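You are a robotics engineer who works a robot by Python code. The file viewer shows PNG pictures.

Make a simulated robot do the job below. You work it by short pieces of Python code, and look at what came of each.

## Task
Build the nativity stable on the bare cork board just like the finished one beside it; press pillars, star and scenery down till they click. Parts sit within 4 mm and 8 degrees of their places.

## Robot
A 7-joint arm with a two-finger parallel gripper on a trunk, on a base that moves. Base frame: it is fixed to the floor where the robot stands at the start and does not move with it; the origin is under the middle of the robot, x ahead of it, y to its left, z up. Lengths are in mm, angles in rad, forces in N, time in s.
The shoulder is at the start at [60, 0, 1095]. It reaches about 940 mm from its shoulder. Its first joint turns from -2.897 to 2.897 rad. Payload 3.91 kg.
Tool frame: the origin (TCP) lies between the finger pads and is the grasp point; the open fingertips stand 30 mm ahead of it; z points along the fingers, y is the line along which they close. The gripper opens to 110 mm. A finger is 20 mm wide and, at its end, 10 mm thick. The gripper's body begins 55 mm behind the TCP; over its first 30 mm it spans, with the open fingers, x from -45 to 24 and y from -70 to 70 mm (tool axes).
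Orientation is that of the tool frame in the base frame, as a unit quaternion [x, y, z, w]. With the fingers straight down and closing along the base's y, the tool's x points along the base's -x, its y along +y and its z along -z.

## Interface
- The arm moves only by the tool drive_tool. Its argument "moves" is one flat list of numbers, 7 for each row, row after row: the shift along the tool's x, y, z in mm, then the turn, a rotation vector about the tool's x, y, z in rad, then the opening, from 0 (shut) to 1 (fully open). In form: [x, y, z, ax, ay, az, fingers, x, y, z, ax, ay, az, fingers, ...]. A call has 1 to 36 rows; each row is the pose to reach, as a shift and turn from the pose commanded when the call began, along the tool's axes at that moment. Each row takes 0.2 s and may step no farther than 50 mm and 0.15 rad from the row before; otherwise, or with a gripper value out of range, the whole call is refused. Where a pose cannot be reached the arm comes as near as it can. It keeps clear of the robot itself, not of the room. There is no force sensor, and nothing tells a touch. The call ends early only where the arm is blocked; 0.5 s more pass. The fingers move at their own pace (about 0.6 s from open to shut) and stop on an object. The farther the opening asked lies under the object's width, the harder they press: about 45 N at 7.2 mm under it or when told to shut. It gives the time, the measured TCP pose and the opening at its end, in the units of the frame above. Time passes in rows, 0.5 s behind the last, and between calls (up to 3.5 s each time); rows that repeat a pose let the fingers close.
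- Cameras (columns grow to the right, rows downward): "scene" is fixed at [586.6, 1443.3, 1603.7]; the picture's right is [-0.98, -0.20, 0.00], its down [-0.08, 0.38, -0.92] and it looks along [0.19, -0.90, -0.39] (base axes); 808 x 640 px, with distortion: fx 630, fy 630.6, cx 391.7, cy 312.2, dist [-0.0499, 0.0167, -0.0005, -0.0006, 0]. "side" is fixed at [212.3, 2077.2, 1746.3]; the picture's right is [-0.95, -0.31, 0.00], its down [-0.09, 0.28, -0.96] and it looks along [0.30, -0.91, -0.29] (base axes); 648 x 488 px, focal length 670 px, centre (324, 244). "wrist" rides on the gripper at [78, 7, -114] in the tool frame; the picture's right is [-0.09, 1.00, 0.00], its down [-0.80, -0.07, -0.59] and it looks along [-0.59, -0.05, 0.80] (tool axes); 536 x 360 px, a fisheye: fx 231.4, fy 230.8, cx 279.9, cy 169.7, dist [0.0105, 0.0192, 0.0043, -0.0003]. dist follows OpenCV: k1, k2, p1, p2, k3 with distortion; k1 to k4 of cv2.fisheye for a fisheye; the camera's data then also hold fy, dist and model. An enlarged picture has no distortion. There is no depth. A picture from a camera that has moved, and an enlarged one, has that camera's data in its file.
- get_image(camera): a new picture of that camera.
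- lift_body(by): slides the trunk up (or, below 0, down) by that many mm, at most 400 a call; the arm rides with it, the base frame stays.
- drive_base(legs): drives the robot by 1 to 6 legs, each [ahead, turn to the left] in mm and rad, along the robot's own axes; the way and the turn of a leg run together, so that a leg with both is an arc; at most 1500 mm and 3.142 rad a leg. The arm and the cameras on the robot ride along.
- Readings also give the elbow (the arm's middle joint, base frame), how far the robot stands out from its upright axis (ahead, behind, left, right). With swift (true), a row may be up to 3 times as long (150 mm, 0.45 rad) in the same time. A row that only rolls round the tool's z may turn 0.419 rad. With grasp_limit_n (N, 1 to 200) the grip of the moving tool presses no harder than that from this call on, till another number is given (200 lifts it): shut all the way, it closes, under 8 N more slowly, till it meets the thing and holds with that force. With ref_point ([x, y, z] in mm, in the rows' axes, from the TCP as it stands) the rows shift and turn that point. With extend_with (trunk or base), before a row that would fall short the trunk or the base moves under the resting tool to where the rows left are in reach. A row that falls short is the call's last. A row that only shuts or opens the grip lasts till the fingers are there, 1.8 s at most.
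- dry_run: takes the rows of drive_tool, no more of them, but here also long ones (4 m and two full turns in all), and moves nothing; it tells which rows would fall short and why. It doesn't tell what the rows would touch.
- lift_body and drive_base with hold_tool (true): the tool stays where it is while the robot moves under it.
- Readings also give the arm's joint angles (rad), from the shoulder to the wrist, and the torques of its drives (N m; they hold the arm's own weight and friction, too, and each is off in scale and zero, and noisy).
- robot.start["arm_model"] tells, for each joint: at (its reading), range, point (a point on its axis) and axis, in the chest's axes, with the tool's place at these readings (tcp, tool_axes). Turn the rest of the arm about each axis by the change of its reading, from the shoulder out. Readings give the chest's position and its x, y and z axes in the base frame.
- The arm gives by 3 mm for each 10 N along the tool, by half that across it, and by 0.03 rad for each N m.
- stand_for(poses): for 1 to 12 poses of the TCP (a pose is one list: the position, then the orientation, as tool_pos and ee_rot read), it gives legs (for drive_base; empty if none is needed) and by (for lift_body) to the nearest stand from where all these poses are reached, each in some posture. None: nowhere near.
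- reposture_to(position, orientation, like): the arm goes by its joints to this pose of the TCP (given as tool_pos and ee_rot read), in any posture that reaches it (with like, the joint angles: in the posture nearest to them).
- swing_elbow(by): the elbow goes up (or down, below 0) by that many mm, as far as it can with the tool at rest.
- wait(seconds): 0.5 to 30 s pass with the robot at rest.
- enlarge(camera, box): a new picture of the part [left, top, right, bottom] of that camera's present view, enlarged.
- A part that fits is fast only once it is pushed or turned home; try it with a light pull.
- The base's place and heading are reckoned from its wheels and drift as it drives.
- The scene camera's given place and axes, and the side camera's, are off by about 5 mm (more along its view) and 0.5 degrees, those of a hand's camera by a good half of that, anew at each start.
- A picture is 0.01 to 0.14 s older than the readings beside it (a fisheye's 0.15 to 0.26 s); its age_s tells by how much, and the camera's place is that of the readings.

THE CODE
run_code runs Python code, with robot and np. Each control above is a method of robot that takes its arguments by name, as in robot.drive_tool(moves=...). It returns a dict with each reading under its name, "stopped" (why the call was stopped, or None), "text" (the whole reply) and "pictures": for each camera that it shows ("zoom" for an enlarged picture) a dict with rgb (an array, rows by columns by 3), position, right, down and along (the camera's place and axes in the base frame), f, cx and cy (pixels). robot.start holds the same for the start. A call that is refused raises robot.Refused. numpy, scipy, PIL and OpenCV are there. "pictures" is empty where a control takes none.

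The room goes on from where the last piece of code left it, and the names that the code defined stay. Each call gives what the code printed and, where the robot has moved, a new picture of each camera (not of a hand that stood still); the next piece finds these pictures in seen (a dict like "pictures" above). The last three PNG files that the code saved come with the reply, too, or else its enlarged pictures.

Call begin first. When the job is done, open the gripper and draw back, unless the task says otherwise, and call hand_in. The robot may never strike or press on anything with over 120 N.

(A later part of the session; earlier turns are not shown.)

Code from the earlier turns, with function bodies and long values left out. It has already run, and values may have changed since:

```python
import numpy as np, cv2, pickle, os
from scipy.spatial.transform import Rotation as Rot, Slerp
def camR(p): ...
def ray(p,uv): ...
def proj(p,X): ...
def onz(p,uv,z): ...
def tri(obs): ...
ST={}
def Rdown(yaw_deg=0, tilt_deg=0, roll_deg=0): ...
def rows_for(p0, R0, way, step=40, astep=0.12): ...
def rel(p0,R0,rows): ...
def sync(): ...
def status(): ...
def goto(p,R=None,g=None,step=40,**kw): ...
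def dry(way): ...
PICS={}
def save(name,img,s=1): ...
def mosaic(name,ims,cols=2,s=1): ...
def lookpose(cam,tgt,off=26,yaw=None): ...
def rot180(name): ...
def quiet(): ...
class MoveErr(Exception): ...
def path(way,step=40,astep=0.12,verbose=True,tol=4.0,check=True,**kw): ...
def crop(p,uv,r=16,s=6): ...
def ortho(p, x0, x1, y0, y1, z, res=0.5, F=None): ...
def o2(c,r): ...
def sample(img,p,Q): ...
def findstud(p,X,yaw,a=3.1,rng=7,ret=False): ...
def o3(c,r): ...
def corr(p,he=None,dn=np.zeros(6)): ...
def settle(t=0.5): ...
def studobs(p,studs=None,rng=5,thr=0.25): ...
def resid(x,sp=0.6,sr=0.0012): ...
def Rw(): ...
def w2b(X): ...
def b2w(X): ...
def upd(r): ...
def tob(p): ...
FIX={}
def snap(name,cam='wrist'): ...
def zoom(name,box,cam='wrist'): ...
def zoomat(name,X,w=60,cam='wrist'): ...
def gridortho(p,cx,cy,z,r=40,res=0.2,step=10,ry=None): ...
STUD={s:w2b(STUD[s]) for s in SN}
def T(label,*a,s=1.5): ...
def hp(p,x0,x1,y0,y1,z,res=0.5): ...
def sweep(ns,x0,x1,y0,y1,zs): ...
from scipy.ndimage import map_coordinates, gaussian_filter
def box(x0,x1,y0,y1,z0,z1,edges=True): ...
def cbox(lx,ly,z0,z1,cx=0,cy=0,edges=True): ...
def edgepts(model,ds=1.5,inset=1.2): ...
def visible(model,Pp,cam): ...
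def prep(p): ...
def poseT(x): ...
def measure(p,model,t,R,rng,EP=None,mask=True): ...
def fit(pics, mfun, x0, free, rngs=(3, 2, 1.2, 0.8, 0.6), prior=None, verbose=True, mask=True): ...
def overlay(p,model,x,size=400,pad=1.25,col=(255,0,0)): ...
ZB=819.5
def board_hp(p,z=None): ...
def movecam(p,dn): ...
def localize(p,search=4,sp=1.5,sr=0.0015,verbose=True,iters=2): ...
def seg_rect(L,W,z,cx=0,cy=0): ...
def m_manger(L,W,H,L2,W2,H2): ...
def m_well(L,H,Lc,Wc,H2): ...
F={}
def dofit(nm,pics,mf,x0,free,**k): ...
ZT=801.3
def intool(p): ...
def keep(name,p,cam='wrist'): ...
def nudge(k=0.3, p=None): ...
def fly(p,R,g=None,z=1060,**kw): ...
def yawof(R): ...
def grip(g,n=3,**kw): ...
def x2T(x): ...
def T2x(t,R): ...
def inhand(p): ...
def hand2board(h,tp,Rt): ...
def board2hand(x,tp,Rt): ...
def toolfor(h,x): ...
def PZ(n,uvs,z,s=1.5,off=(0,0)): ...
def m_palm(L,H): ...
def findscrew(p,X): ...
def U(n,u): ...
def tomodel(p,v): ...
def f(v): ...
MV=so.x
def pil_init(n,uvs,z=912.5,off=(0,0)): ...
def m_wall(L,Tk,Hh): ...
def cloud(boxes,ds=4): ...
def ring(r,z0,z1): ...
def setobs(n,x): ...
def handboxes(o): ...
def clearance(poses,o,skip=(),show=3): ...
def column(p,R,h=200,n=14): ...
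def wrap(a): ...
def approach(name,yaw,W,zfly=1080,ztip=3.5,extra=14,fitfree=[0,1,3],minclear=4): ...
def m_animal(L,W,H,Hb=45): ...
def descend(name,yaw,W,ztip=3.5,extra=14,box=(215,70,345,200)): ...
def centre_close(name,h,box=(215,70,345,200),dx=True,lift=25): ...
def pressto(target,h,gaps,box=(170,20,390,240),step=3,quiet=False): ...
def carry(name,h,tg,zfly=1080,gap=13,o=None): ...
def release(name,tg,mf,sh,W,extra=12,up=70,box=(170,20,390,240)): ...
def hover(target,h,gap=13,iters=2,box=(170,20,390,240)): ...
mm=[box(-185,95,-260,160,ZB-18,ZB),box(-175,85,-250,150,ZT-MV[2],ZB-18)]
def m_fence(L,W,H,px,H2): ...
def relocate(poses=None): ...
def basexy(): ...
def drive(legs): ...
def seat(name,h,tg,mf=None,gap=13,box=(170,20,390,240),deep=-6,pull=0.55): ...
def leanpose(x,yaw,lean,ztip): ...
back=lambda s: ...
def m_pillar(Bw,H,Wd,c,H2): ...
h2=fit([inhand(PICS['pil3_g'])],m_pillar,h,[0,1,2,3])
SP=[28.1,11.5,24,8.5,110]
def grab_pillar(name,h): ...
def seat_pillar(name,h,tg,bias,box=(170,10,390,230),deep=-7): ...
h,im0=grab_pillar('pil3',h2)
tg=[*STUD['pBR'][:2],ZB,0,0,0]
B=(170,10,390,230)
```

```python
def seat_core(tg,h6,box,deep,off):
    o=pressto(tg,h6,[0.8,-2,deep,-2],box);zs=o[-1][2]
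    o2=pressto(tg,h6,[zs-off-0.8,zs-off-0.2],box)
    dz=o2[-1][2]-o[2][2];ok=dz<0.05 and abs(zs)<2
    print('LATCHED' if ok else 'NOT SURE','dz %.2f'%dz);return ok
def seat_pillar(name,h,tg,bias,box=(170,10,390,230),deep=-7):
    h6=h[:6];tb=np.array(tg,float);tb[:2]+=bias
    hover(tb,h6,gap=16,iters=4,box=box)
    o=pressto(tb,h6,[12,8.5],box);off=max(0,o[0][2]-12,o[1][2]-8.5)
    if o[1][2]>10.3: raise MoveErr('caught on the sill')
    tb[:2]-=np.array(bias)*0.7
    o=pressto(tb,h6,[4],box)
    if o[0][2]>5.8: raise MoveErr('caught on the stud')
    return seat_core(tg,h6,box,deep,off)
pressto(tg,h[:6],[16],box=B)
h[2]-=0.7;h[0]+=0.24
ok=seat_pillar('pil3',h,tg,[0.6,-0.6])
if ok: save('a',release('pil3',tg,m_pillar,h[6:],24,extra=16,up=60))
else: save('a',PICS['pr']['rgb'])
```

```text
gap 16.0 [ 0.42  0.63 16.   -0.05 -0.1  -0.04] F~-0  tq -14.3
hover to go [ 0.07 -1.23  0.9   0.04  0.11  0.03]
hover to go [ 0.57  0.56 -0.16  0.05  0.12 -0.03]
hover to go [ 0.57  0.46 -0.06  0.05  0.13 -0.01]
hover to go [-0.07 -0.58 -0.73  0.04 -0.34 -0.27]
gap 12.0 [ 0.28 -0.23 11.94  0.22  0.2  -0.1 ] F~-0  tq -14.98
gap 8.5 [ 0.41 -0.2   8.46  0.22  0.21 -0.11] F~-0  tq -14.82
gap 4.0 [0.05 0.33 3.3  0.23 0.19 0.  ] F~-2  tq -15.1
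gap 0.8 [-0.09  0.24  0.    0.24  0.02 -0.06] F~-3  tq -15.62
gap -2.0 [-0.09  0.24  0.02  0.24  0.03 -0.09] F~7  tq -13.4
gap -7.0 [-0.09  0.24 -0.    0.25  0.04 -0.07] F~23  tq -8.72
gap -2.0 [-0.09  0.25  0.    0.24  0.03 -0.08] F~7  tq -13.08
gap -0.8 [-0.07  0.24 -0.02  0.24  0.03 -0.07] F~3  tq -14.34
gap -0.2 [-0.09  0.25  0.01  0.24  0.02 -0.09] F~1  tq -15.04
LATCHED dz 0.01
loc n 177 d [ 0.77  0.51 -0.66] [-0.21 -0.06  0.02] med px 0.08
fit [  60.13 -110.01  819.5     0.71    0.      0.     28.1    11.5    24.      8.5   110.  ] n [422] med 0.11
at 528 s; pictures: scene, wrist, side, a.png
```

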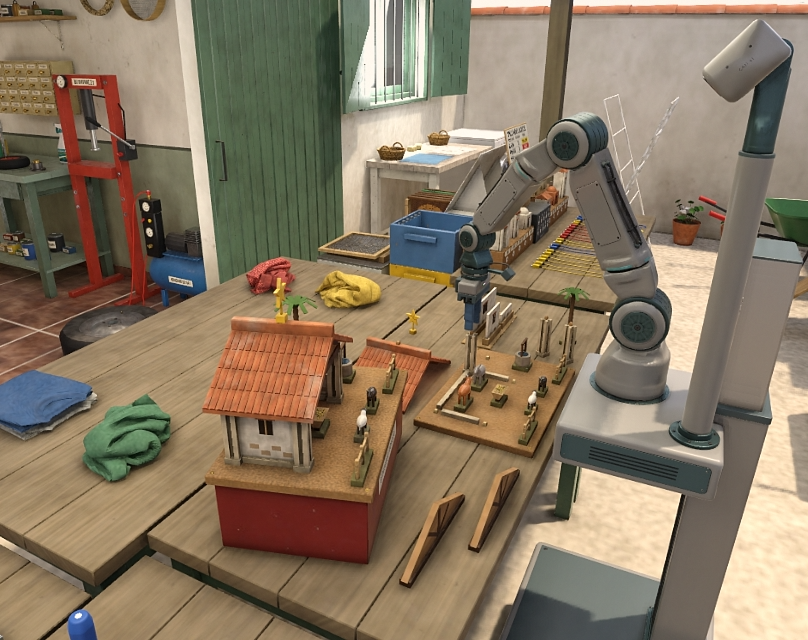

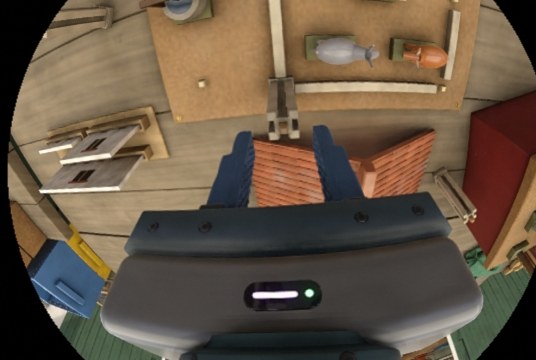

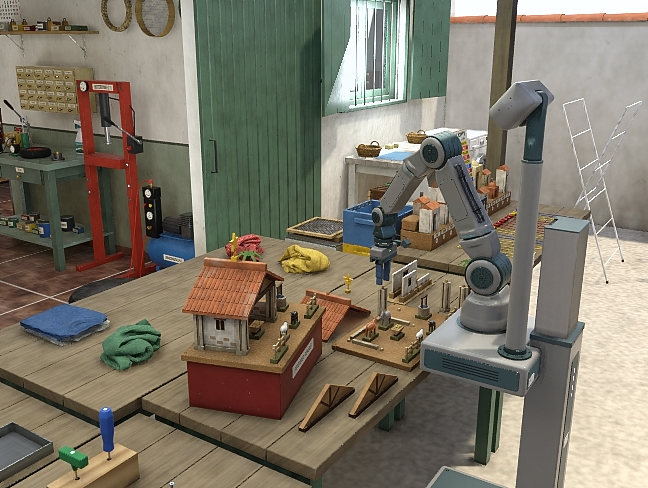

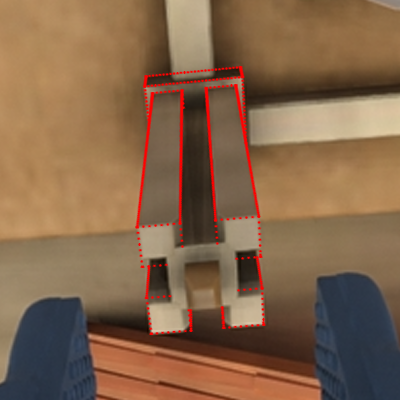

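```python
def seat_core(tg,h6,box,deep,off):
    o=pressto(tg,h6,[-2,deep,-2],box);zs=o[-1][2]
    o2=pressto(tg,h6,[zs-off-0.8,zs-off-0.3],box)
    dz=o2[-1][2]-o[1][2];ok=dz<0.05 and abs(zs)<2
    print('LATCHED' if ok else 'NOT SURE','dz %.2f'%dz);return ok
def handboxes(o):
    B={'body':box(-27,27,-72,72,-115,-55),'plug':box(-46,-24,-30,30,-130,-65),'cam':box(55,112,-16,30,-155,-93),'wrist':box(-45,45,-45,45,-260,-115)}
    for s in(1,-1):
        a=sorted([s*o/2,s*(o/2+10.5)]);b=sorted([s*o/2,s*(o/2+15)])
        B['tip%+d'%s]=box(-10,10,*a,0,30);B['fing%+d'%s]=box(-11,11,*b,-55,0)
    return B
x=F['pil4'][1];x[6:]=SP
fly([215,130,1100],Rdown(121),z=1080,g=42/110);settle();q=zoom('p4',[170,20,390,240])
x=fit([q],m_pillar,x,[0,1,3]);F['pil4']=(m_pillar,x)
for zt in(102,108,114):
    clearance(column([x[0],x[1],ZT+zt],Rdown(x[3]+90)),40,skip=['pil4'],show=2)
im=overlay(q,mm,np.array([*MV,0,0]),536,1.0)
mosaic('a',[overlay(q,m_pillar,x,536,1.5),im])
```

```text
t 533.0 p [ 214.576  130.166 1099.907] err [-0.424  0.166 -0.093] rerr(deg) [ 0.06 -0.15  0.29] open 42.4 q [-0.143, 0.555, 0.127, 1.395, -0.072, 1.194, -1.822]
fit [231.12 174.41 801.3   30.23   0.     0.    28.1   11.5   24.     8.5  110.  ] n [625] med 0.14
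clear [('model', (10.8, 'plug')), ('roof', (64.1, 'tip+1'))]
clear [('model', (15.5, 'body')), ('roof', (69.7, 'tip+1'))]
clear [('model', (18.5, 'body')), ('roof', (73.8, 'tip+1'))]
at 534 s; pictures: scene, wrist, side, a.png
```

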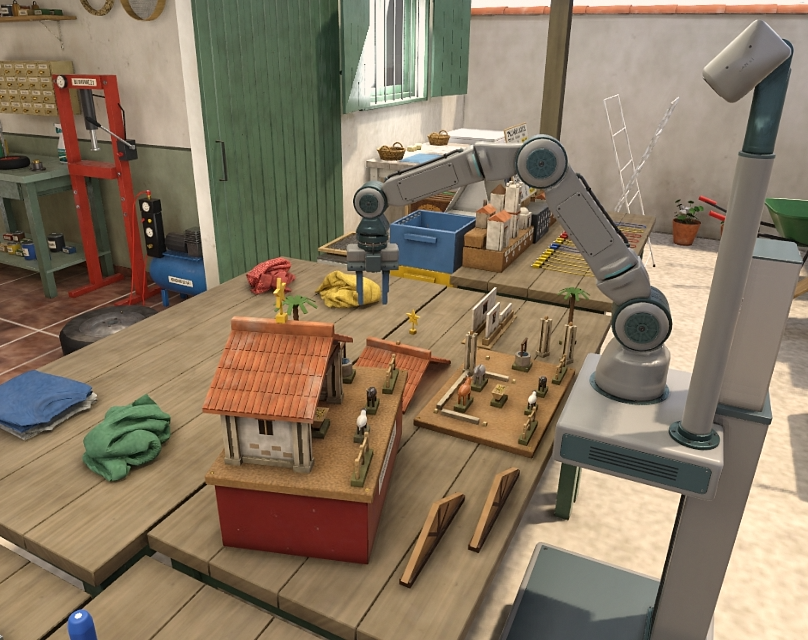

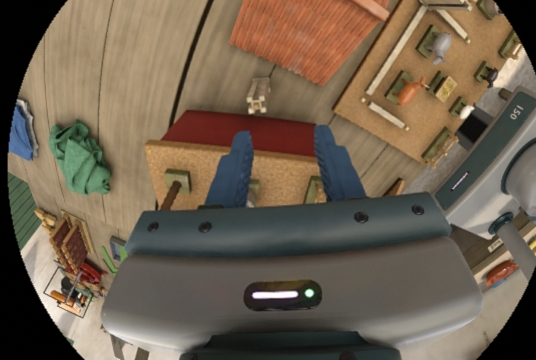

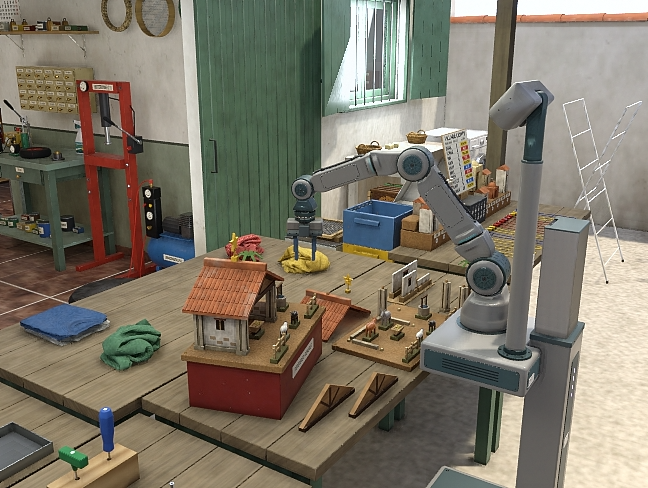

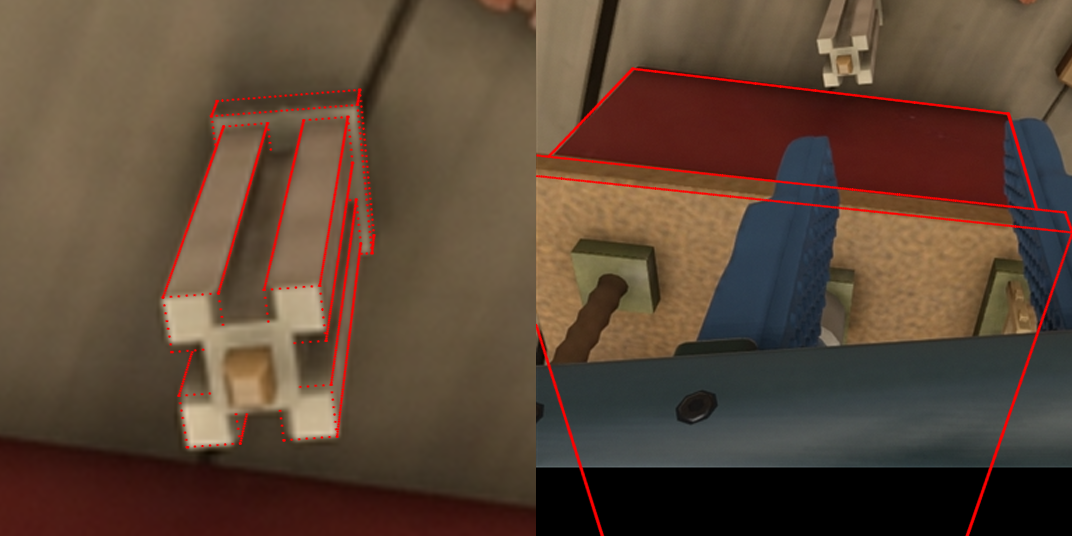

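```python
def grab_pillar(name,h):
    h=centre_close(name,h,box=(205,50,355,200),lift=20)
    q=inhand(PICS[name+'_h']);h[3]=round(h[3]/90)*90;h[2]-=0.2
    h1=fit([q],m_pillar,h,[0,1,2]);h1[2]-=0.6
    h2=fit([q],m_pillar,h1,[0,1,4,5],prior={4:0.15,5:0.15})
    return h2,overlay(q,m_pillar,h2,400,1.3)
x=F['pil4'][1];x[3]+=90
x=approach('pil4',x[3],24,zfly=1060,ztip=78,extra=16)
h=descend('pil4',x[3],24,ztip=78,extra=16,box=(205,50,355,200))
h=fit([inhand(PICS['pil4_g'])],m_pillar,h,[0,1,2,3])
assert abs(h[0])<2.5 and abs(h[1])<3
h,im0=grab_pillar('pil4',h)
path([(ST['cp']+[0,-10,60],ST['cR'],0),([205,120,1070],ST['cR'],0)])
tg=[*STUD['pBL'][:2],ZB,90,0,0]
carry('pil4',h,tg,zfly=1060,gap=16)
ok=seat_pillar('pil4',h,tg,[0.6,0.6])
if ok: mosaic('a',[im0,release('pil4',tg,m_pillar,h[6:],24,extra=16,up=60)])
else: save('a',PICS['pr']['rgb'])
```

```text
clear [('model', (15.5, 'body')), ('roof', (69.7, 'tip+1')), ('sills', (159.2, 'tip+1'))]
t 535.2 p [230.117 174.245 971.007] err [-1.002 -0.163  1.707] rerr(deg) [0.04 0.11 0.  ] open 40.4 q [-0.211, 0.766, 0.129, 1.412, -0.106, 0.972, -1.717]
fit [231.27 174.85 801.3  120.8    0.     0.    28.1   11.5   24.     8.5  110.  ] n [414] med 0.11
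clear [('model', (14.5, 'body')), ('roof', (69.8, 'tip+1')), ('sills', (159.5, 'tip+1'))]
t 537.5 p [231.122 176.278 908.507] err [-0.15   1.425 -0.793] rerr(deg) [-0.06  0.15  0.01] open 40.4 q [-0.23, 0.857, 0.101, 1.433, -0.101, 0.859, -1.73]
fit [  -0.26    0.23 -107.85    0.06    0.      0.     28.1    11.5    24.      8.5   110.  ] n [414] med 0.08
fit [  -0.56    0.26 -106.74    0.1     0.      0.     28.1    11.5    24.      8.5   110.  ] n [411] med 0.03
t 541.0 p [231.918 175.25  929.207] err [0.479 0.692 0.054] rerr(deg) [-0.07  0.08 -0.1 ] open 23.3 q [-0.225, 0.826, 0.108, 1.426, -0.101, 0.895, -1.731]
fit [   0.    -0.  -108.2    0.     0.     0.    28.1   11.5   24.     8.5  110. ] n [329] med 0.14
opening 23.3
fit [   0.58   -0.03 -107.07    0.      0.      0.     28.1    11.5    24.      8.5   110.  ] n [355] med 0.12
fit [   0.74    0.34 -107.67    0.      0.35    0.08   28.1    11.5    24.      8.5   110.  ] n [366] med 0.08
t 542.9 p [ 205.201  119.243 1071.607] err [ 0.201 -0.757  1.607] rerr(deg) [ 0.03  0.04 -0.1 ] open 23.3 q [-0.117, 0.55, 0.14, 1.489, -0.08, 1.11, -1.82]
clear [('ox', (14.2, 'tip+1')), ('model', (47.8, 'plug')), ('sills', (66.0, 'tip+1'))]
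t 545.1 p [ 59.12  108.986 955.907] err [-0.626 -0.296  0.734] rerr(deg) [ 0.14 -0.11 -0.16] open 23.3 q [-0.248, 0.41, 0.026, 2.133, -0.017, 0.59, -1.267]
hover to go [-0.19  0.38  0.06  0.05  0.13  0.1 ]
gap 12.0 [ 0.37 -0.13 12.32 -0.05 -0.12 -0.06] F~1  tq -14.86
gap 8.5 [-0.3  -0.37  8.23 -0.06 -0.07 -0.1 ] F~-1  tq -14.98
gap 4.0 [ 0.38  0.29  4.24 -0.07 -0.11 -0.1 ] F~1  tq -15.31
gap -2.0 [-0.1   0.2  -0.12 -0.03  0.06  0.02] F~6  tq -13.12
gap -7.0 [-0.09  0.19 -0.12  0.02  0.03  0.06] F~23  tq -8.01
gap -2.0 [-0.1   0.17 -0.09  0.04  0.09  0.05] F~6  tq -12.66
gap -1.2 [-0.1   0.17 -0.1   0.03  0.1   0.05] F~4  tq -13.78
gap -0.7 [-0.12  0.18 -0.13  0.03  0.1   0.04] F~2  tq -13.69
LATCHED dz -0.01
loc n 76 d [0.31 0.05 0.26] [-0.03 -0.07  0.03] med px 0.09
fit [ 60.17 110.14 819.5   90.07   0.     0.    28.1   11.5   24.     8.5  110.  ] n [402] med 0.11
at 557 s; pictures: scene, wrist, side, a.png
```

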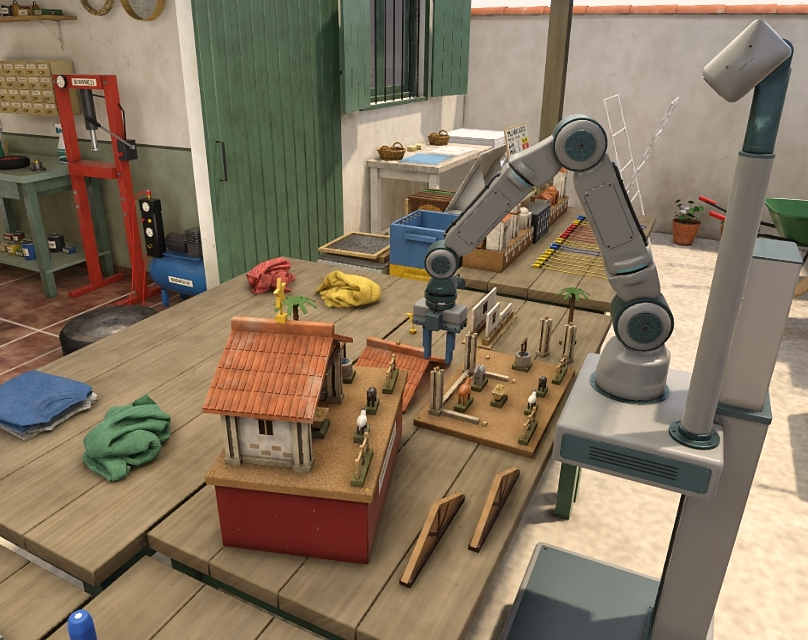

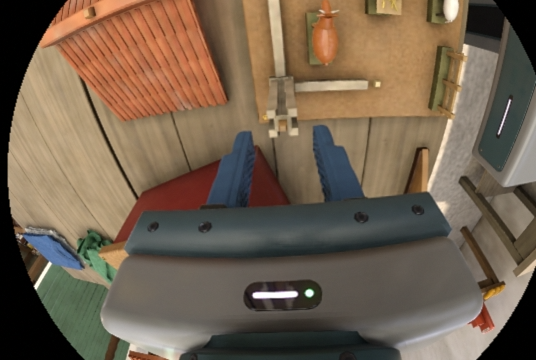

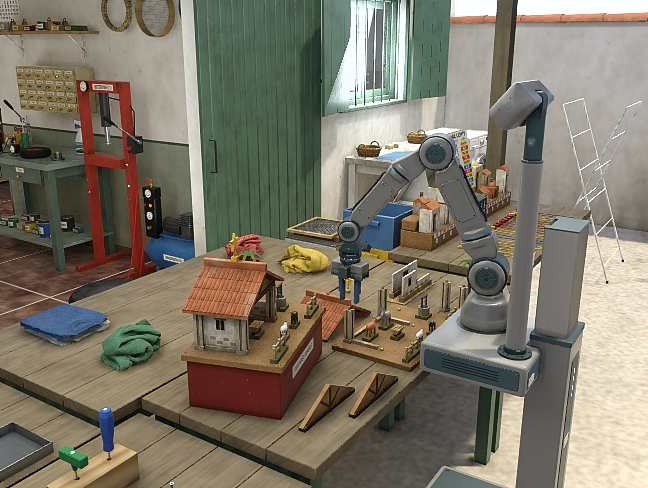

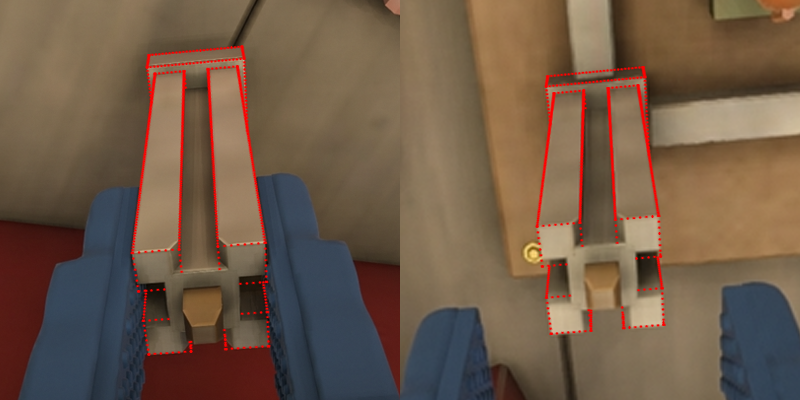

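```python
def do_pillar(nm,yaw,stud,tyaw,bias,ztip=78):
    x=F[nm][1].copy();x[6:]=SP;x[3]+=round((yaw-x[3])/90)*90;F[nm]=(m_pillar,x)
    x=approach(nm,x[3],24,zfly=1080,ztip=ztip,extra=14)
    h=descend(nm,x[3],24,ztip=ztip,extra=14,box=(205,50,355,200))
    h=fit([inhand(PICS[nm+'_g'])],m_pillar,h,[0,1,2,3])
    assert abs(h[0])<2.5 and abs(h[1])<3
    h,im0=grab_pillar(nm,h)
    tg=[*STUD[stud][:2],ZB,tyaw,0,0]
    carry(nm,h,tg,zfly=1100,gap=16)
    ok=seat_pillar(nm,h,tg,bias)
    if ok: mosaic('a',[im0,release(nm,tg,m_pillar,h[6:],24,extra=14,up=60)])
    else: save('a',PICS['pr']['rgb'])
    return h,tg,ok
for k in range(-2,2):
    x=F['pil2'][1];print(round(x[3]+90*k),end=' ');clearance(column([x[0],x[1],ZT+110],Rdown(x[3]+90*k)),38,skip=['pil2','pil1'],show=2)
h,tg,ok=do_pillar('pil1',-117,'pFR',-90,[-0.6,0])
```

```text
-214 clear [('palm', (8.7, 'body')), ('fence2', (59.4, 'tip-1'))]
-124 clear [('palm', (8.8, 'body')), ('fence2', (62.7, 'tip-1'))]
-34 clear [('palm', (8.7, 'body')), ('fence2', (59.4, 'tip+1'))]
56 clear [('palm', (8.8, 'body')), ('fence2', (62.7, 'tip+1'))]
clear [('pil2', (20.1, 'fing-1')), ('palm', (21.6, 'plug')), ('fence2', (93.9, 'tip-1'))]
t 565.9 p [ -77.512 -335.745  969.307] err [-0.63   0.036  0.007] rerr(deg) [ 0.07 -0.09 -0.05] open 38.4 q [0.412, 0.454, -0.6, 2.108, 0.401, 0.691, 0.775]
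fit [ -77.2  -334.91  801.3  -116.74    0.      0.     28.1    11.5    24.      8.5   110.  ] n [415] med 0.09
clear [('pil2', (19.4, 'fing-1')), ('palm', (22.2, 'plug')), ('fence2', (93.0, 'tip-1'))]
t 568.2 p [ -78.624 -334.699  908.107] err [-1.421  0.214 -1.193] rerr(deg) [ 0.07 -0.09 -0.09] open 38.4 q [0.503, 0.574, -0.496, 2.136, 0.52, 0.55, 0.672]
fit [  -0.03    0.61 -107.82    0.05    0.      0.     28.1    11.5    24.      8.5   110.  ] n [399] med 0.08
fit [  -0.34    0.62 -107.03    0.02    0.      0.     28.1    11.5    24.      8.5   110.  ] n [400] med 0.08
t 571.5 p [ -77.711 -334.245  928.607] err [-1.055  0.623 -0.511] rerr(deg) [ 0.05 -0.04 -0.01] open 23.5 q [0.468, 0.534, -0.532, 2.131, 0.482, 0.593, 0.707]
fit [   0.    -0.  -107.6    0.     0.     0.    28.1   11.5   24.     8.5  110. ] n [322] med 0.09
opening 23.5
fit [   0.62   -0.17 -106.97    0.      0.      0.     28.1    11.5    24.      8.5   110.  ] n [363] med 0.08
fit [   0.82   -0.01 -107.57    0.      0.16    0.     28.1    11.5    24.      8.5   110.  ] n [369] med 0.08
clear [('donkey', (36.2, 'tip+1')), ('goat', (42.6, 'tip-1')), ('well', (59.7, 'tip+1'))]
t 575.6 p [ -60.693 -107.767  952.907] err [-0.951  1.561 -2.165] rerr(deg) [-0.11  0.07 -0.16] open 23.5 q [-0.014, 0.216, -0.401, 2.499, 0.188, 0.452, 1.042]
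hover to go [-0.49  0.3   0.55  0.15  0.04  0.04]
hover to go [-0.44  0.25 -0.35 -0.37  0.    0.01]
hover to go [-0.47  0.19 -0.06  0.15  0.02  0.  ]
hover to go [0.39 0.59 0.14 0.14 0.03 0.02]
gap 12.0 [ 0.38 -0.17 12.65 -0.14 -0.01 -0.02] F~2  tq -9.93
gap 8.5 [ 0.36 -0.16  8.72 -0.14 -0.02  0.  ] F~1  tq -10.33
gap 4.0 [-0.02 -0.03  4.67 -0.14 -0.01 -0.01] F~2  tq -9.94
gap -2.0 [ 0.07 -0.48 -0.48 -0.14  0.02 -0.01] F~5  tq -9.53
gap -7.0 [ 0.08 -0.48 -0.48 -0.14  0.04  0.02] F~22  tq -5.69
gap -2.0 [ 0.09 -0.49 -0.47 -0.14  0.02  0.02] F~5  tq -9.16
gap -1.9 [ 0.1  -0.49 -0.47 -0.14  0.02  0.02] F~5  tq -9.46
gap -1.4 [ 0.1  -0.48 -0.47 -0.14  0.03  0.02] F~3  tq -10.03
LATCHED dz 0.02
loc n 246 d [ 0.37 -0.12  0.73] [ 0.02 -0.03  0.1 ] med px 0.08
fit [ -60.04 -110.06  819.5   -90.44    0.      0.     28.1    11.5    24.      8.5   110.  ] n [422] med 0.12
at 592 s; pictures: scene, wrist, side, a.png
```

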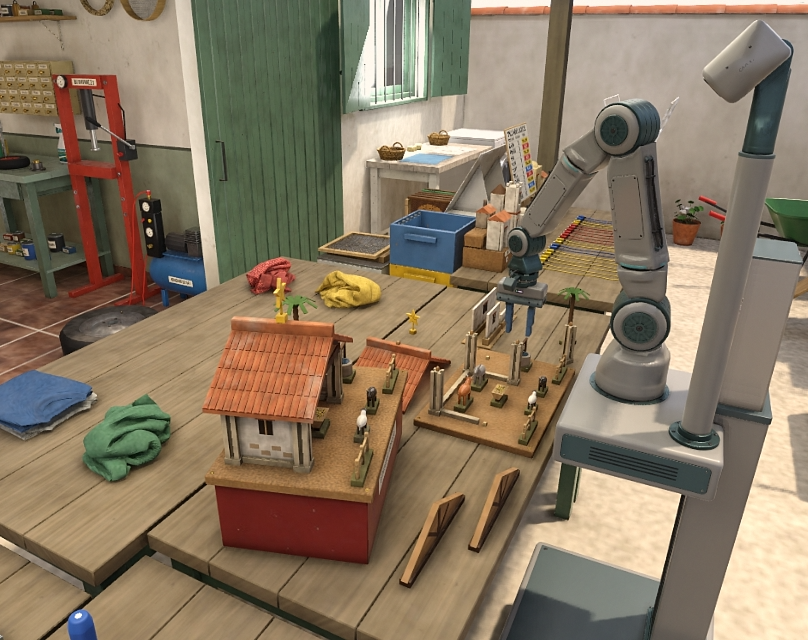

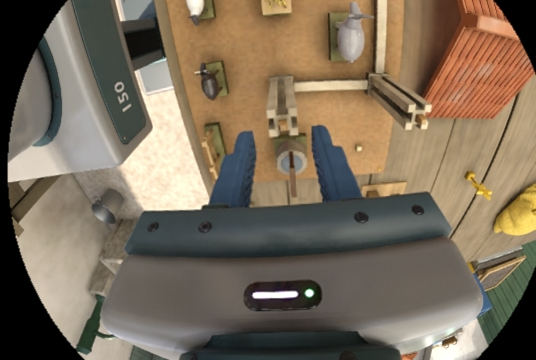

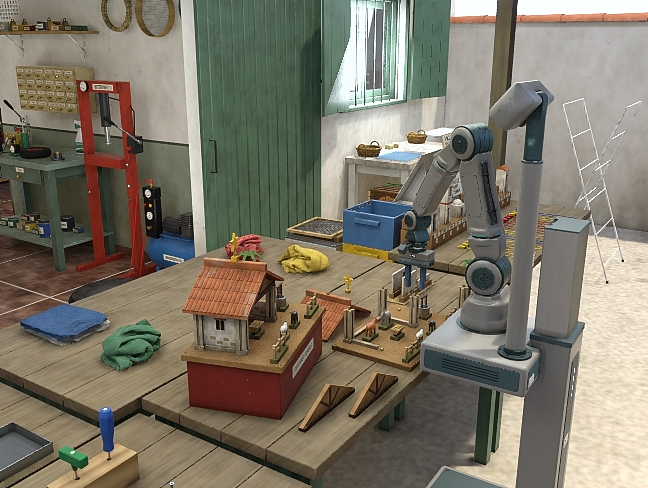

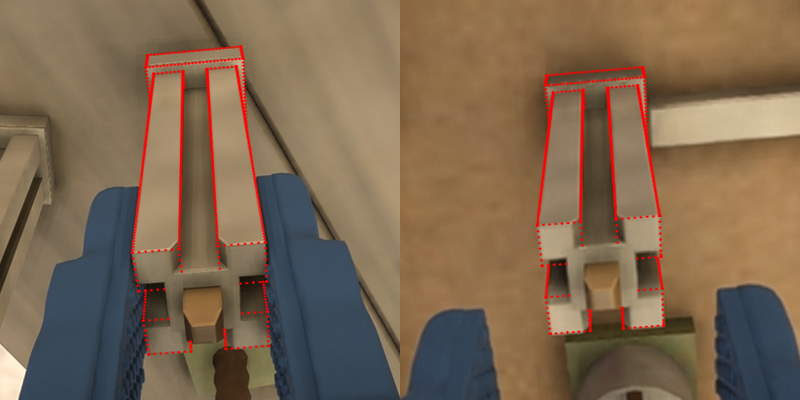

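```python
h,tg,ok=do_pillar('pil2',-124,'pFL',-90,[-0.6,0],ztip=81)
```

```text
clear [('palm', (9.2, 'body')), ('fence2', (63.0, 'tip-1')), ('well', (109.1, 'cam'))]
t 594.6 p [-147.409 -322.415  973.007] err [-0.798  1.783  0.707] rerr(deg) [-0.2   0.28 -0.13] open 38.2 q [0.415, 0.365, -0.709, 2.271, 0.4, 0.625, 0.759]
fit [-147.16 -323.69  801.3  -123.95    0.      0.     28.1    11.5    24.      8.5   110.  ] n [425] med 0.09
clear [('palm', (9.1, 'body')), ('fence2', (62.5, 'tip-1')), ('well', (109.1, 'cam'))]
t 597.0 p [-149.086 -323.489  911.007] err [-1.922  0.197 -1.293] rerr(deg) [ 0.04 -0.25  0.03] open 38.2 q [0.564, 0.499, -0.55, 2.297, 0.585, 0.478, 0.588]
fit [   0.52    0.08 -110.64    0.28    0.      0.     28.1    11.5    24.      8.5   110.  ] n [403] med 0.08
fit [   0.39    0.09 -110.34    0.28    0.      0.     28.1    11.5    24.      8.5   110.  ] n [401] med 0.07
t 600.3 p [-148.578 -323.455  931.407] err [-1.13   0.535 -0.53 ] rerr(deg) [-0.12 -0.08  0.23] open 23.5 q [0.52, 0.454, -0.602, 2.292, 0.527, 0.525, 0.63]
fit [   0.     -0.   -110.57    0.      0.      0.     28.1    11.5    24.      8.5   110.  ] n [278] med 0.25
opening 23.5
fit [   0.12   -0.5  -110.37    0.      0.      0.     28.1    11.5    24.      8.5   110.  ] n [374] med 0.12
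fit [   0.37   -0.95 -110.97    0.     -0.42   -0.01   28.1    11.5    24.      8.5   110.  ] n [370] med 0.06
clear [('ox', (34.8, 'tip+1')), ('pil4', (65.5, 'body')), ('sills', (69.6, 'tip+1'))]
t 605.4 p [-62.093 111.352 959.207] err [-2.15   0.831  0.732] rerr(deg) [0.28 0.05 0.01] open 23.3 q [-0.346, 0.192, 0.044, 2.484, -0.014, 0.457, 1.986]
hover to go [-0.46 -0.28 -0.95 -0.18  0.   -0.35]
hover to go [-0.29  0.4   0.18 -0.21  0.16  0.35]
hover to go [-0.91  0.07  0.37  0.31 -0.33  0.1 ]
hover to go [ 0.27  0.43 -0.17 -0.05  0.01  0.07]
gap 12.0 [ 0.16  0.2  11.83  0.   -0.03 -0.08] F~-1  tq -10.51
gap 8.5 [ 0.14  0.39  8.77  0.   -0.04 -0.11] F~1  tq -10.76
gap 4.0 [ 0.39 -0.2   3.89  0.03  0.01 -0.12] F~-0  tq -10.75
gap -2.0 [-0.16 -0.51 -0.64 -0.04 -0.14 -0.01] F~5  tq -9.98
gap -7.0 [-0.16 -0.5  -0.63 -0.06 -0.18 -0.02] F~21  tq -6.13
gap -2.0 [-0.17 -0.51 -0.65 -0.06 -0.16 -0.02] F~5  tq -9.6
gap -1.7 [-0.16 -0.5  -0.64 -0.08 -0.17 -0.02] F~4  tq -9.94
gap -1.2 [-0.18 -0.51 -0.66 -0.08 -0.15  0.01] F~2  tq -10.35
LATCHED dz -0.03
loc n 169 d [ 0.8  -0.66  0.45] [0.01 0.05 0.01] med px 0.08
fit [-59.96 110.32 819.5  -90.42   0.     0.    28.1   11.5   24.     8.5  110.  ] n [412] med 0.12
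at 621 s; pictures: scene, wrist, side, a.png
```

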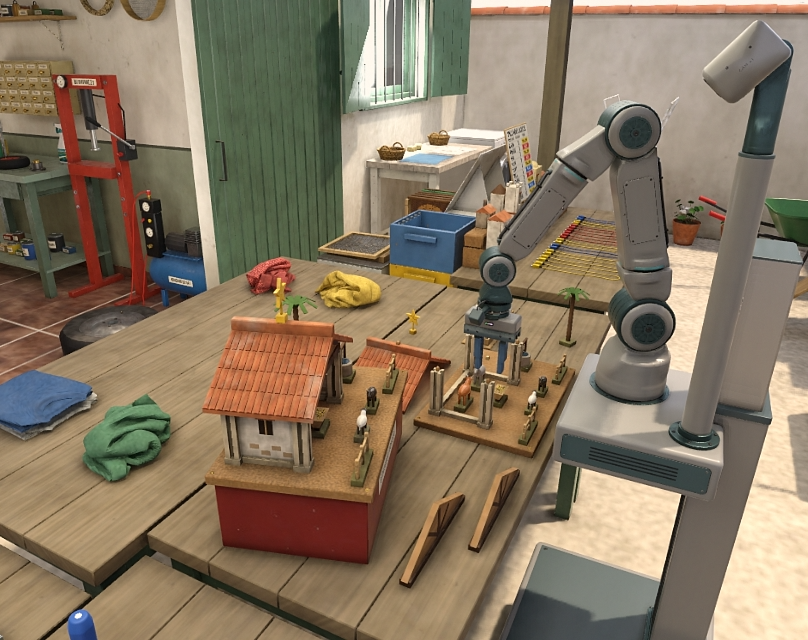

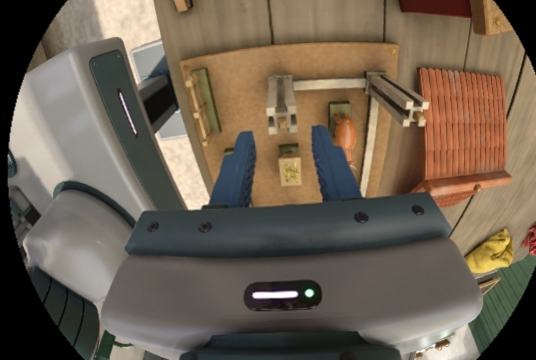

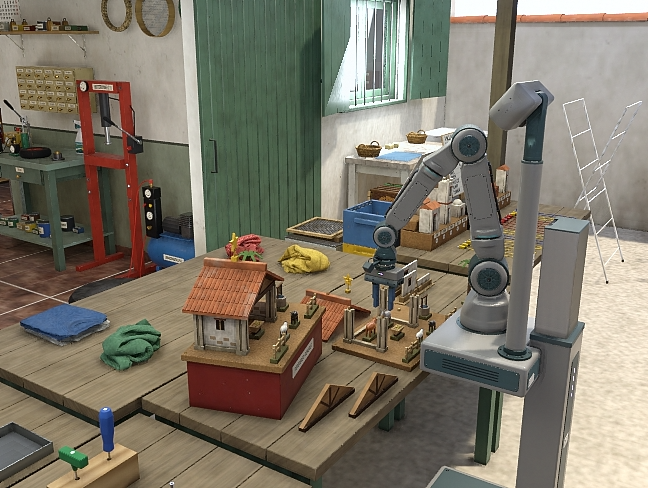

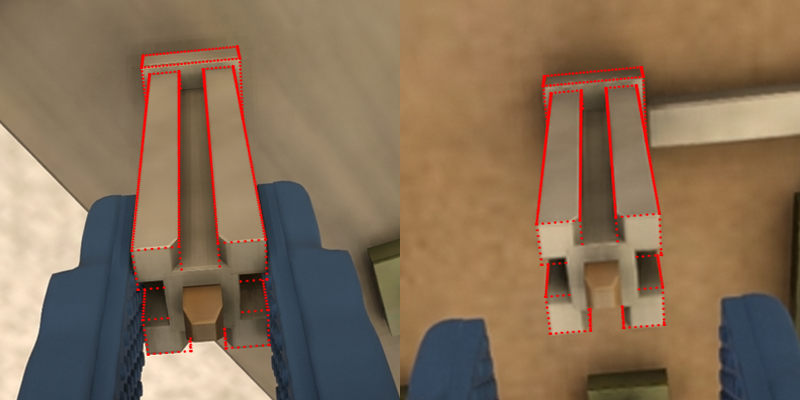

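```python
def elev(p,o,eu,ev,w,hgt,res=0.25):
    U_,V_=np.meshgrid(np.arange(-w/2,w/2,res),np.arange(hgt,0,-res));Q=np.array(o,float)+U_[...,None]*np.array(eu)+V_[...,None]*np.array(ev)
    uv=proj(p,Q.reshape(-1,3)).reshape(U_.shape+(2,)).astype(np.float32);return cv2.remap(p['rgb'],uv[...,0],uv[...,1],cv2.INTER_CUBIC)
def br(im,g=0.6): return (255*(im/255.)**g).astype(np.uint8)
pv=[]
for i,(p_,yaw) in enumerate([([0,30,1060],-90),([0,-30,1060],90),([70,0,1060],0),([10,0,1090],0)]):
    fly(p_,Rdown(yaw),z=1060,g=1,verbose=False);settle();zoom('pv%d'%i,[160,0,400,240]);localize('pv%d'%i);pv.append('pv%d'%i)
def m_ptop(Wd,c,core): 
    o=Wd/2-c/2
    return [cbox(c,c,-60,0,a*o,b*o,edges=False) for a in(1,-1) for b in(1,-1)]+[cbox(core,core,-60,0.1,edges=False),cbox(7,7,0,7,edges=False)]+\
     [((a*Wd/2,b*5.5,0),(a*Wd/2,b*Wd/2,0)) for a in(1,-1) for b in(1,-1)]+[((b*5.5,a*Wd/2,0),(b*Wd/2,a*Wd/2,0)) for a in(1,-1) for b in(1,-1)]+\
     [((a*core/2,-3.5,0.11),(a*core/2,3.5,0.11)) for a in(1,-1)]+[((-3.5,a*core/2,0.11),(3.5,a*core/2,0.11)) for a in(1,-1)]
PT={};ims=[]
for s in('pFL','pFR','pBL','pBR'):
    print(s,end=' ');x=fit(pv,m_ptop,[*STUD[s][:2],ZB+110,0,0,0,24,8.5,14],[0,1,2,3,6,8],rngs=(1.5,1,0.7,0.5));PT[s]=x
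for n,s in(('pv0','pFL'),('pv0','pBL'),('pv1','pFR'),('pv1','pBR')): ims.append(overlay(n,m_ptop,PT[s],350,1.4))
mosaic('a',ims,cols=4)
e=[br(elev(PICS['Mm1b'],[2,107,831],[1,0,0],[0,0,1],110,100)),br(elev(PICS['Mm3a'],[2,-113,831],[1,0,0],[0,0,1],110,100)),br(elev(PICS['Mm1a'],[59,0,831],[0,-1,0],[0,0,1],210,100))]
e2=[elev(PICS['r1'],[82,-366,805],[0,-1,0],[0,0,1],110,100),elev(PICS['r4'],[82,-495,805],[0,-1,0],[0,0,1],110,100),elev(PICS['r2'],[132,-431,805],[0,-1,0],[0,0,1],210,100)]
save('b',np.vstack([np.hstack(e),np.hstack(e2)]),0.8)
```

```text
loc n 430 d [-0.14 -0.31  0.76] [ 0.07 -0.07  0.01] med px 0.06
loc n 351 d [-0.16 -0.43  0.52] [ 0.06 -0.14  0.05] med px 0.06
loc n 210 d [ 0.62 -0.25  0.11] [-0.03 -0.01  0.02] med px 0.08
loc n 432 d [-0.29  0.08  0.65] [ 0.04 -0.04  0.09] med px 0.06
pFL fit [-60.01 110.12 929.62  -0.34   0.     0.    24.07   8.5   14.23] n [48, 44, 0, 48] med 0.12
pFR fit [ -60.04 -110.23  929.57   -0.11    0.      0.     24.16    8.5    14.19] n [44, 48, 11, 48] med 0.12
pBL fit [ 60.02 110.11 929.89  -0.14   0.     0.    24.18   8.5   14.3 ] n [48, 44, 48, 36] med 0.13
pBR fit [  60.05 -110.23  929.61    0.72    0.      0.     24.16    8.5    14.33] n [44, 48, 48, 37] med 0.13
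at 635 s; pictures: scene, wrist, side, a.png, b.png
```

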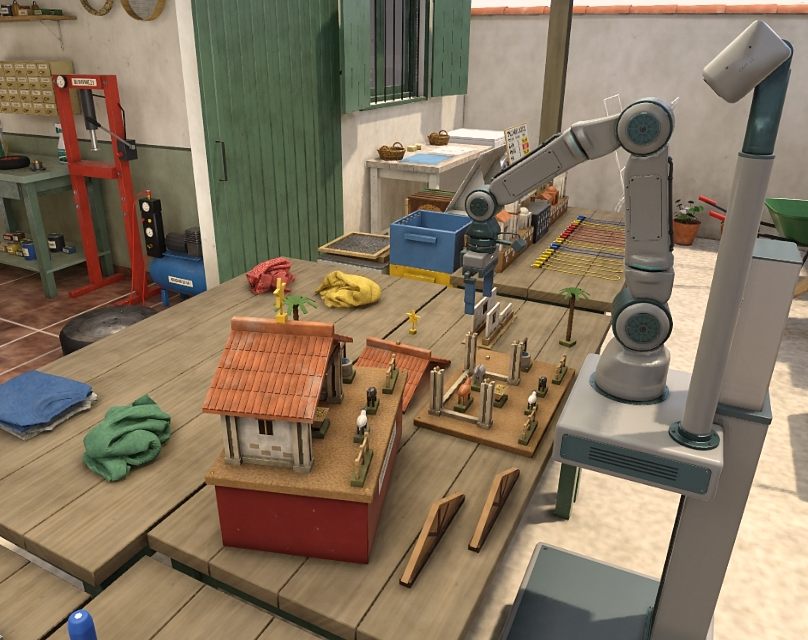

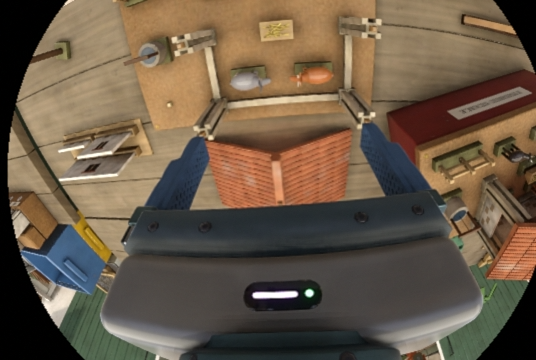

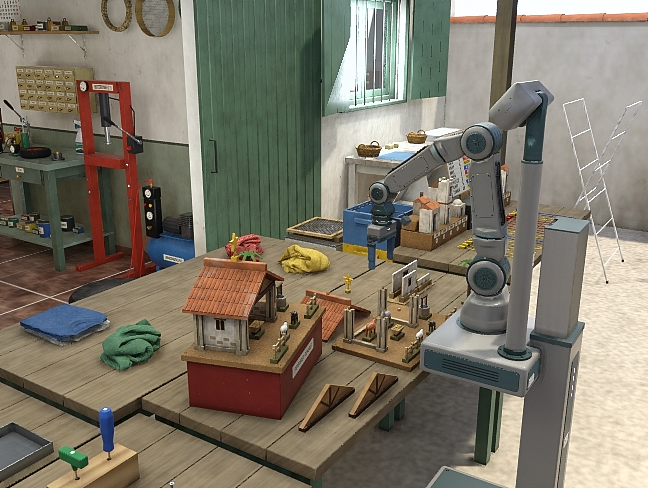

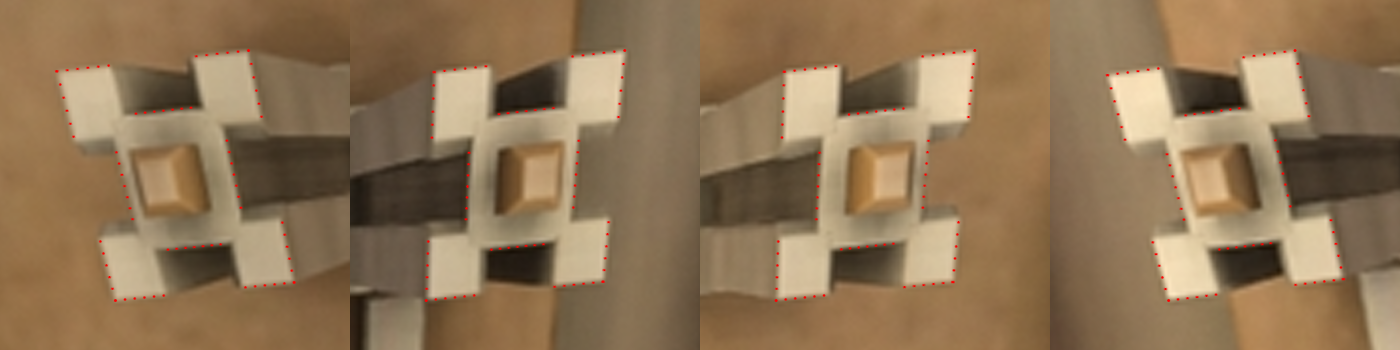

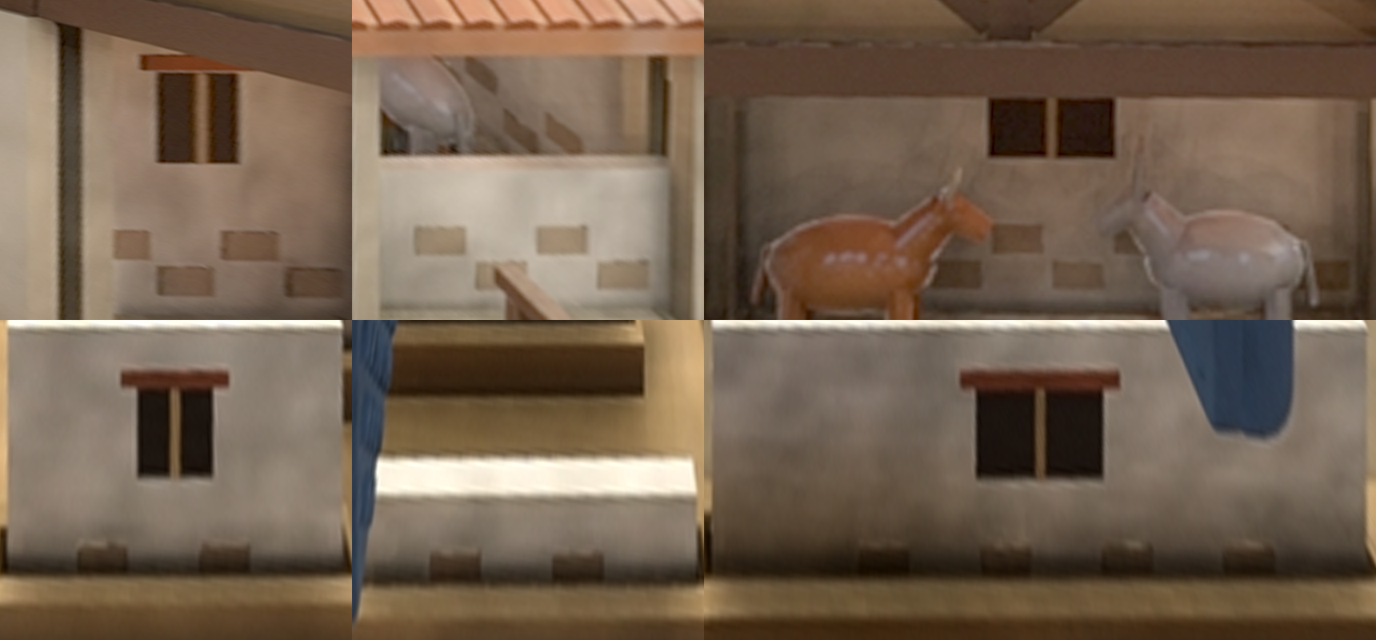

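```python
fly([60,-330,1100],Rdown(-90),z=1090,g=1)
def shift(model,dx,dy,dz):
    d=np.array([dx,dy,dz]);return [((b[0]+d,b[1]+d,b[2]) if len(b)==3 else (np.array(b[0])+d,np.array(b[1])+d)) for b in model]
pm=m_pillar(*SP)
WORLD=sum([shift(pm,*STUD[s][:2],0) for s in('pFL','pFR','pBL','pBR')],[])+[box(-185.2,95.2,-260.4,160.3,-18,0),box(-45.5,45.5,104.1,116.1,0,11.5),box(-45.5,45.5,-116.1,-104.1,0,11.5),box(54,66,-95.5,95.5,0,11.5)]
for s in('fenceL','fenceR'): WORLD+=shift([cbox(20,90,0,10.8)]+[cbox(6,6,10.8,46.4,cy=c) for c in(-38,0,38)],*STUD[s][:2],0)
ims=[]
for cam,w in(('scene',85),('side',75)):
    FIX.pop(cam,None);q=zoomat(cam+'_cal',[-40,-30,860],w=w,cam=cam)
    # coarse search over shifts across the view
    prep(q);Gm=np.linalg.norm(np.stack(np.gradient(q['lg'].sum(2))),axis=0);Gm=gaussian_filter(np.minimum(Gm,0.3),1.2)
    Pp,D=edgepts(WORLD,3);Pp=Pp[visible(WORLD,Pp,q['position']-[0,0,ZB])]+[0,0,ZB];uv=proj(q,Pp)
    best=max((map_coordinates(Gm,[uv[:,1]+b,uv[:,0]+a],order=1).mean(),a,b) for a in range(-60,61,2) for b in range(-60,61,2))
    dist=(np.array([0,0,860])-q['position'])@q['along'];t=(q['right']*best[1]+q['down']*best[2])*dist/q['f']
    x=fit([q],WORLD,[t[0],t[1],ZB+t[2],0,0,0],[0,1,2,3,4,5],rngs=(3,2,1.5,1,0.8),mask=False)
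    tt,RR=poseT(x);FIX[cam]=(RR.inv().apply(q['position']-tt)+[0,0,ZB],RR.inv().as_matrix()@camR(q))
    ims.append(overlay(q,WORLD,x,800,1.0))
mosaic('a',ims)
```

```text
t 638.5 p [  58.902 -329.965 1101.207] err [-1.098  0.035  1.207] rerr(deg) [ 0.   -0.   -0.41] open 110.2 q [0.251, 0.457, -0.6, 1.635, 0.278, 1.134, 0.672]
fit [ -2.09  -3.76 815.34  -0.3    0.33  -0.16] n [5008] med 0.19
fit [  0.95  -6.83 823.16  -0.26   0.07   0.08] n [4425] med 0.25
at 638 s; pictures: scene, wrist, side, a.png
```

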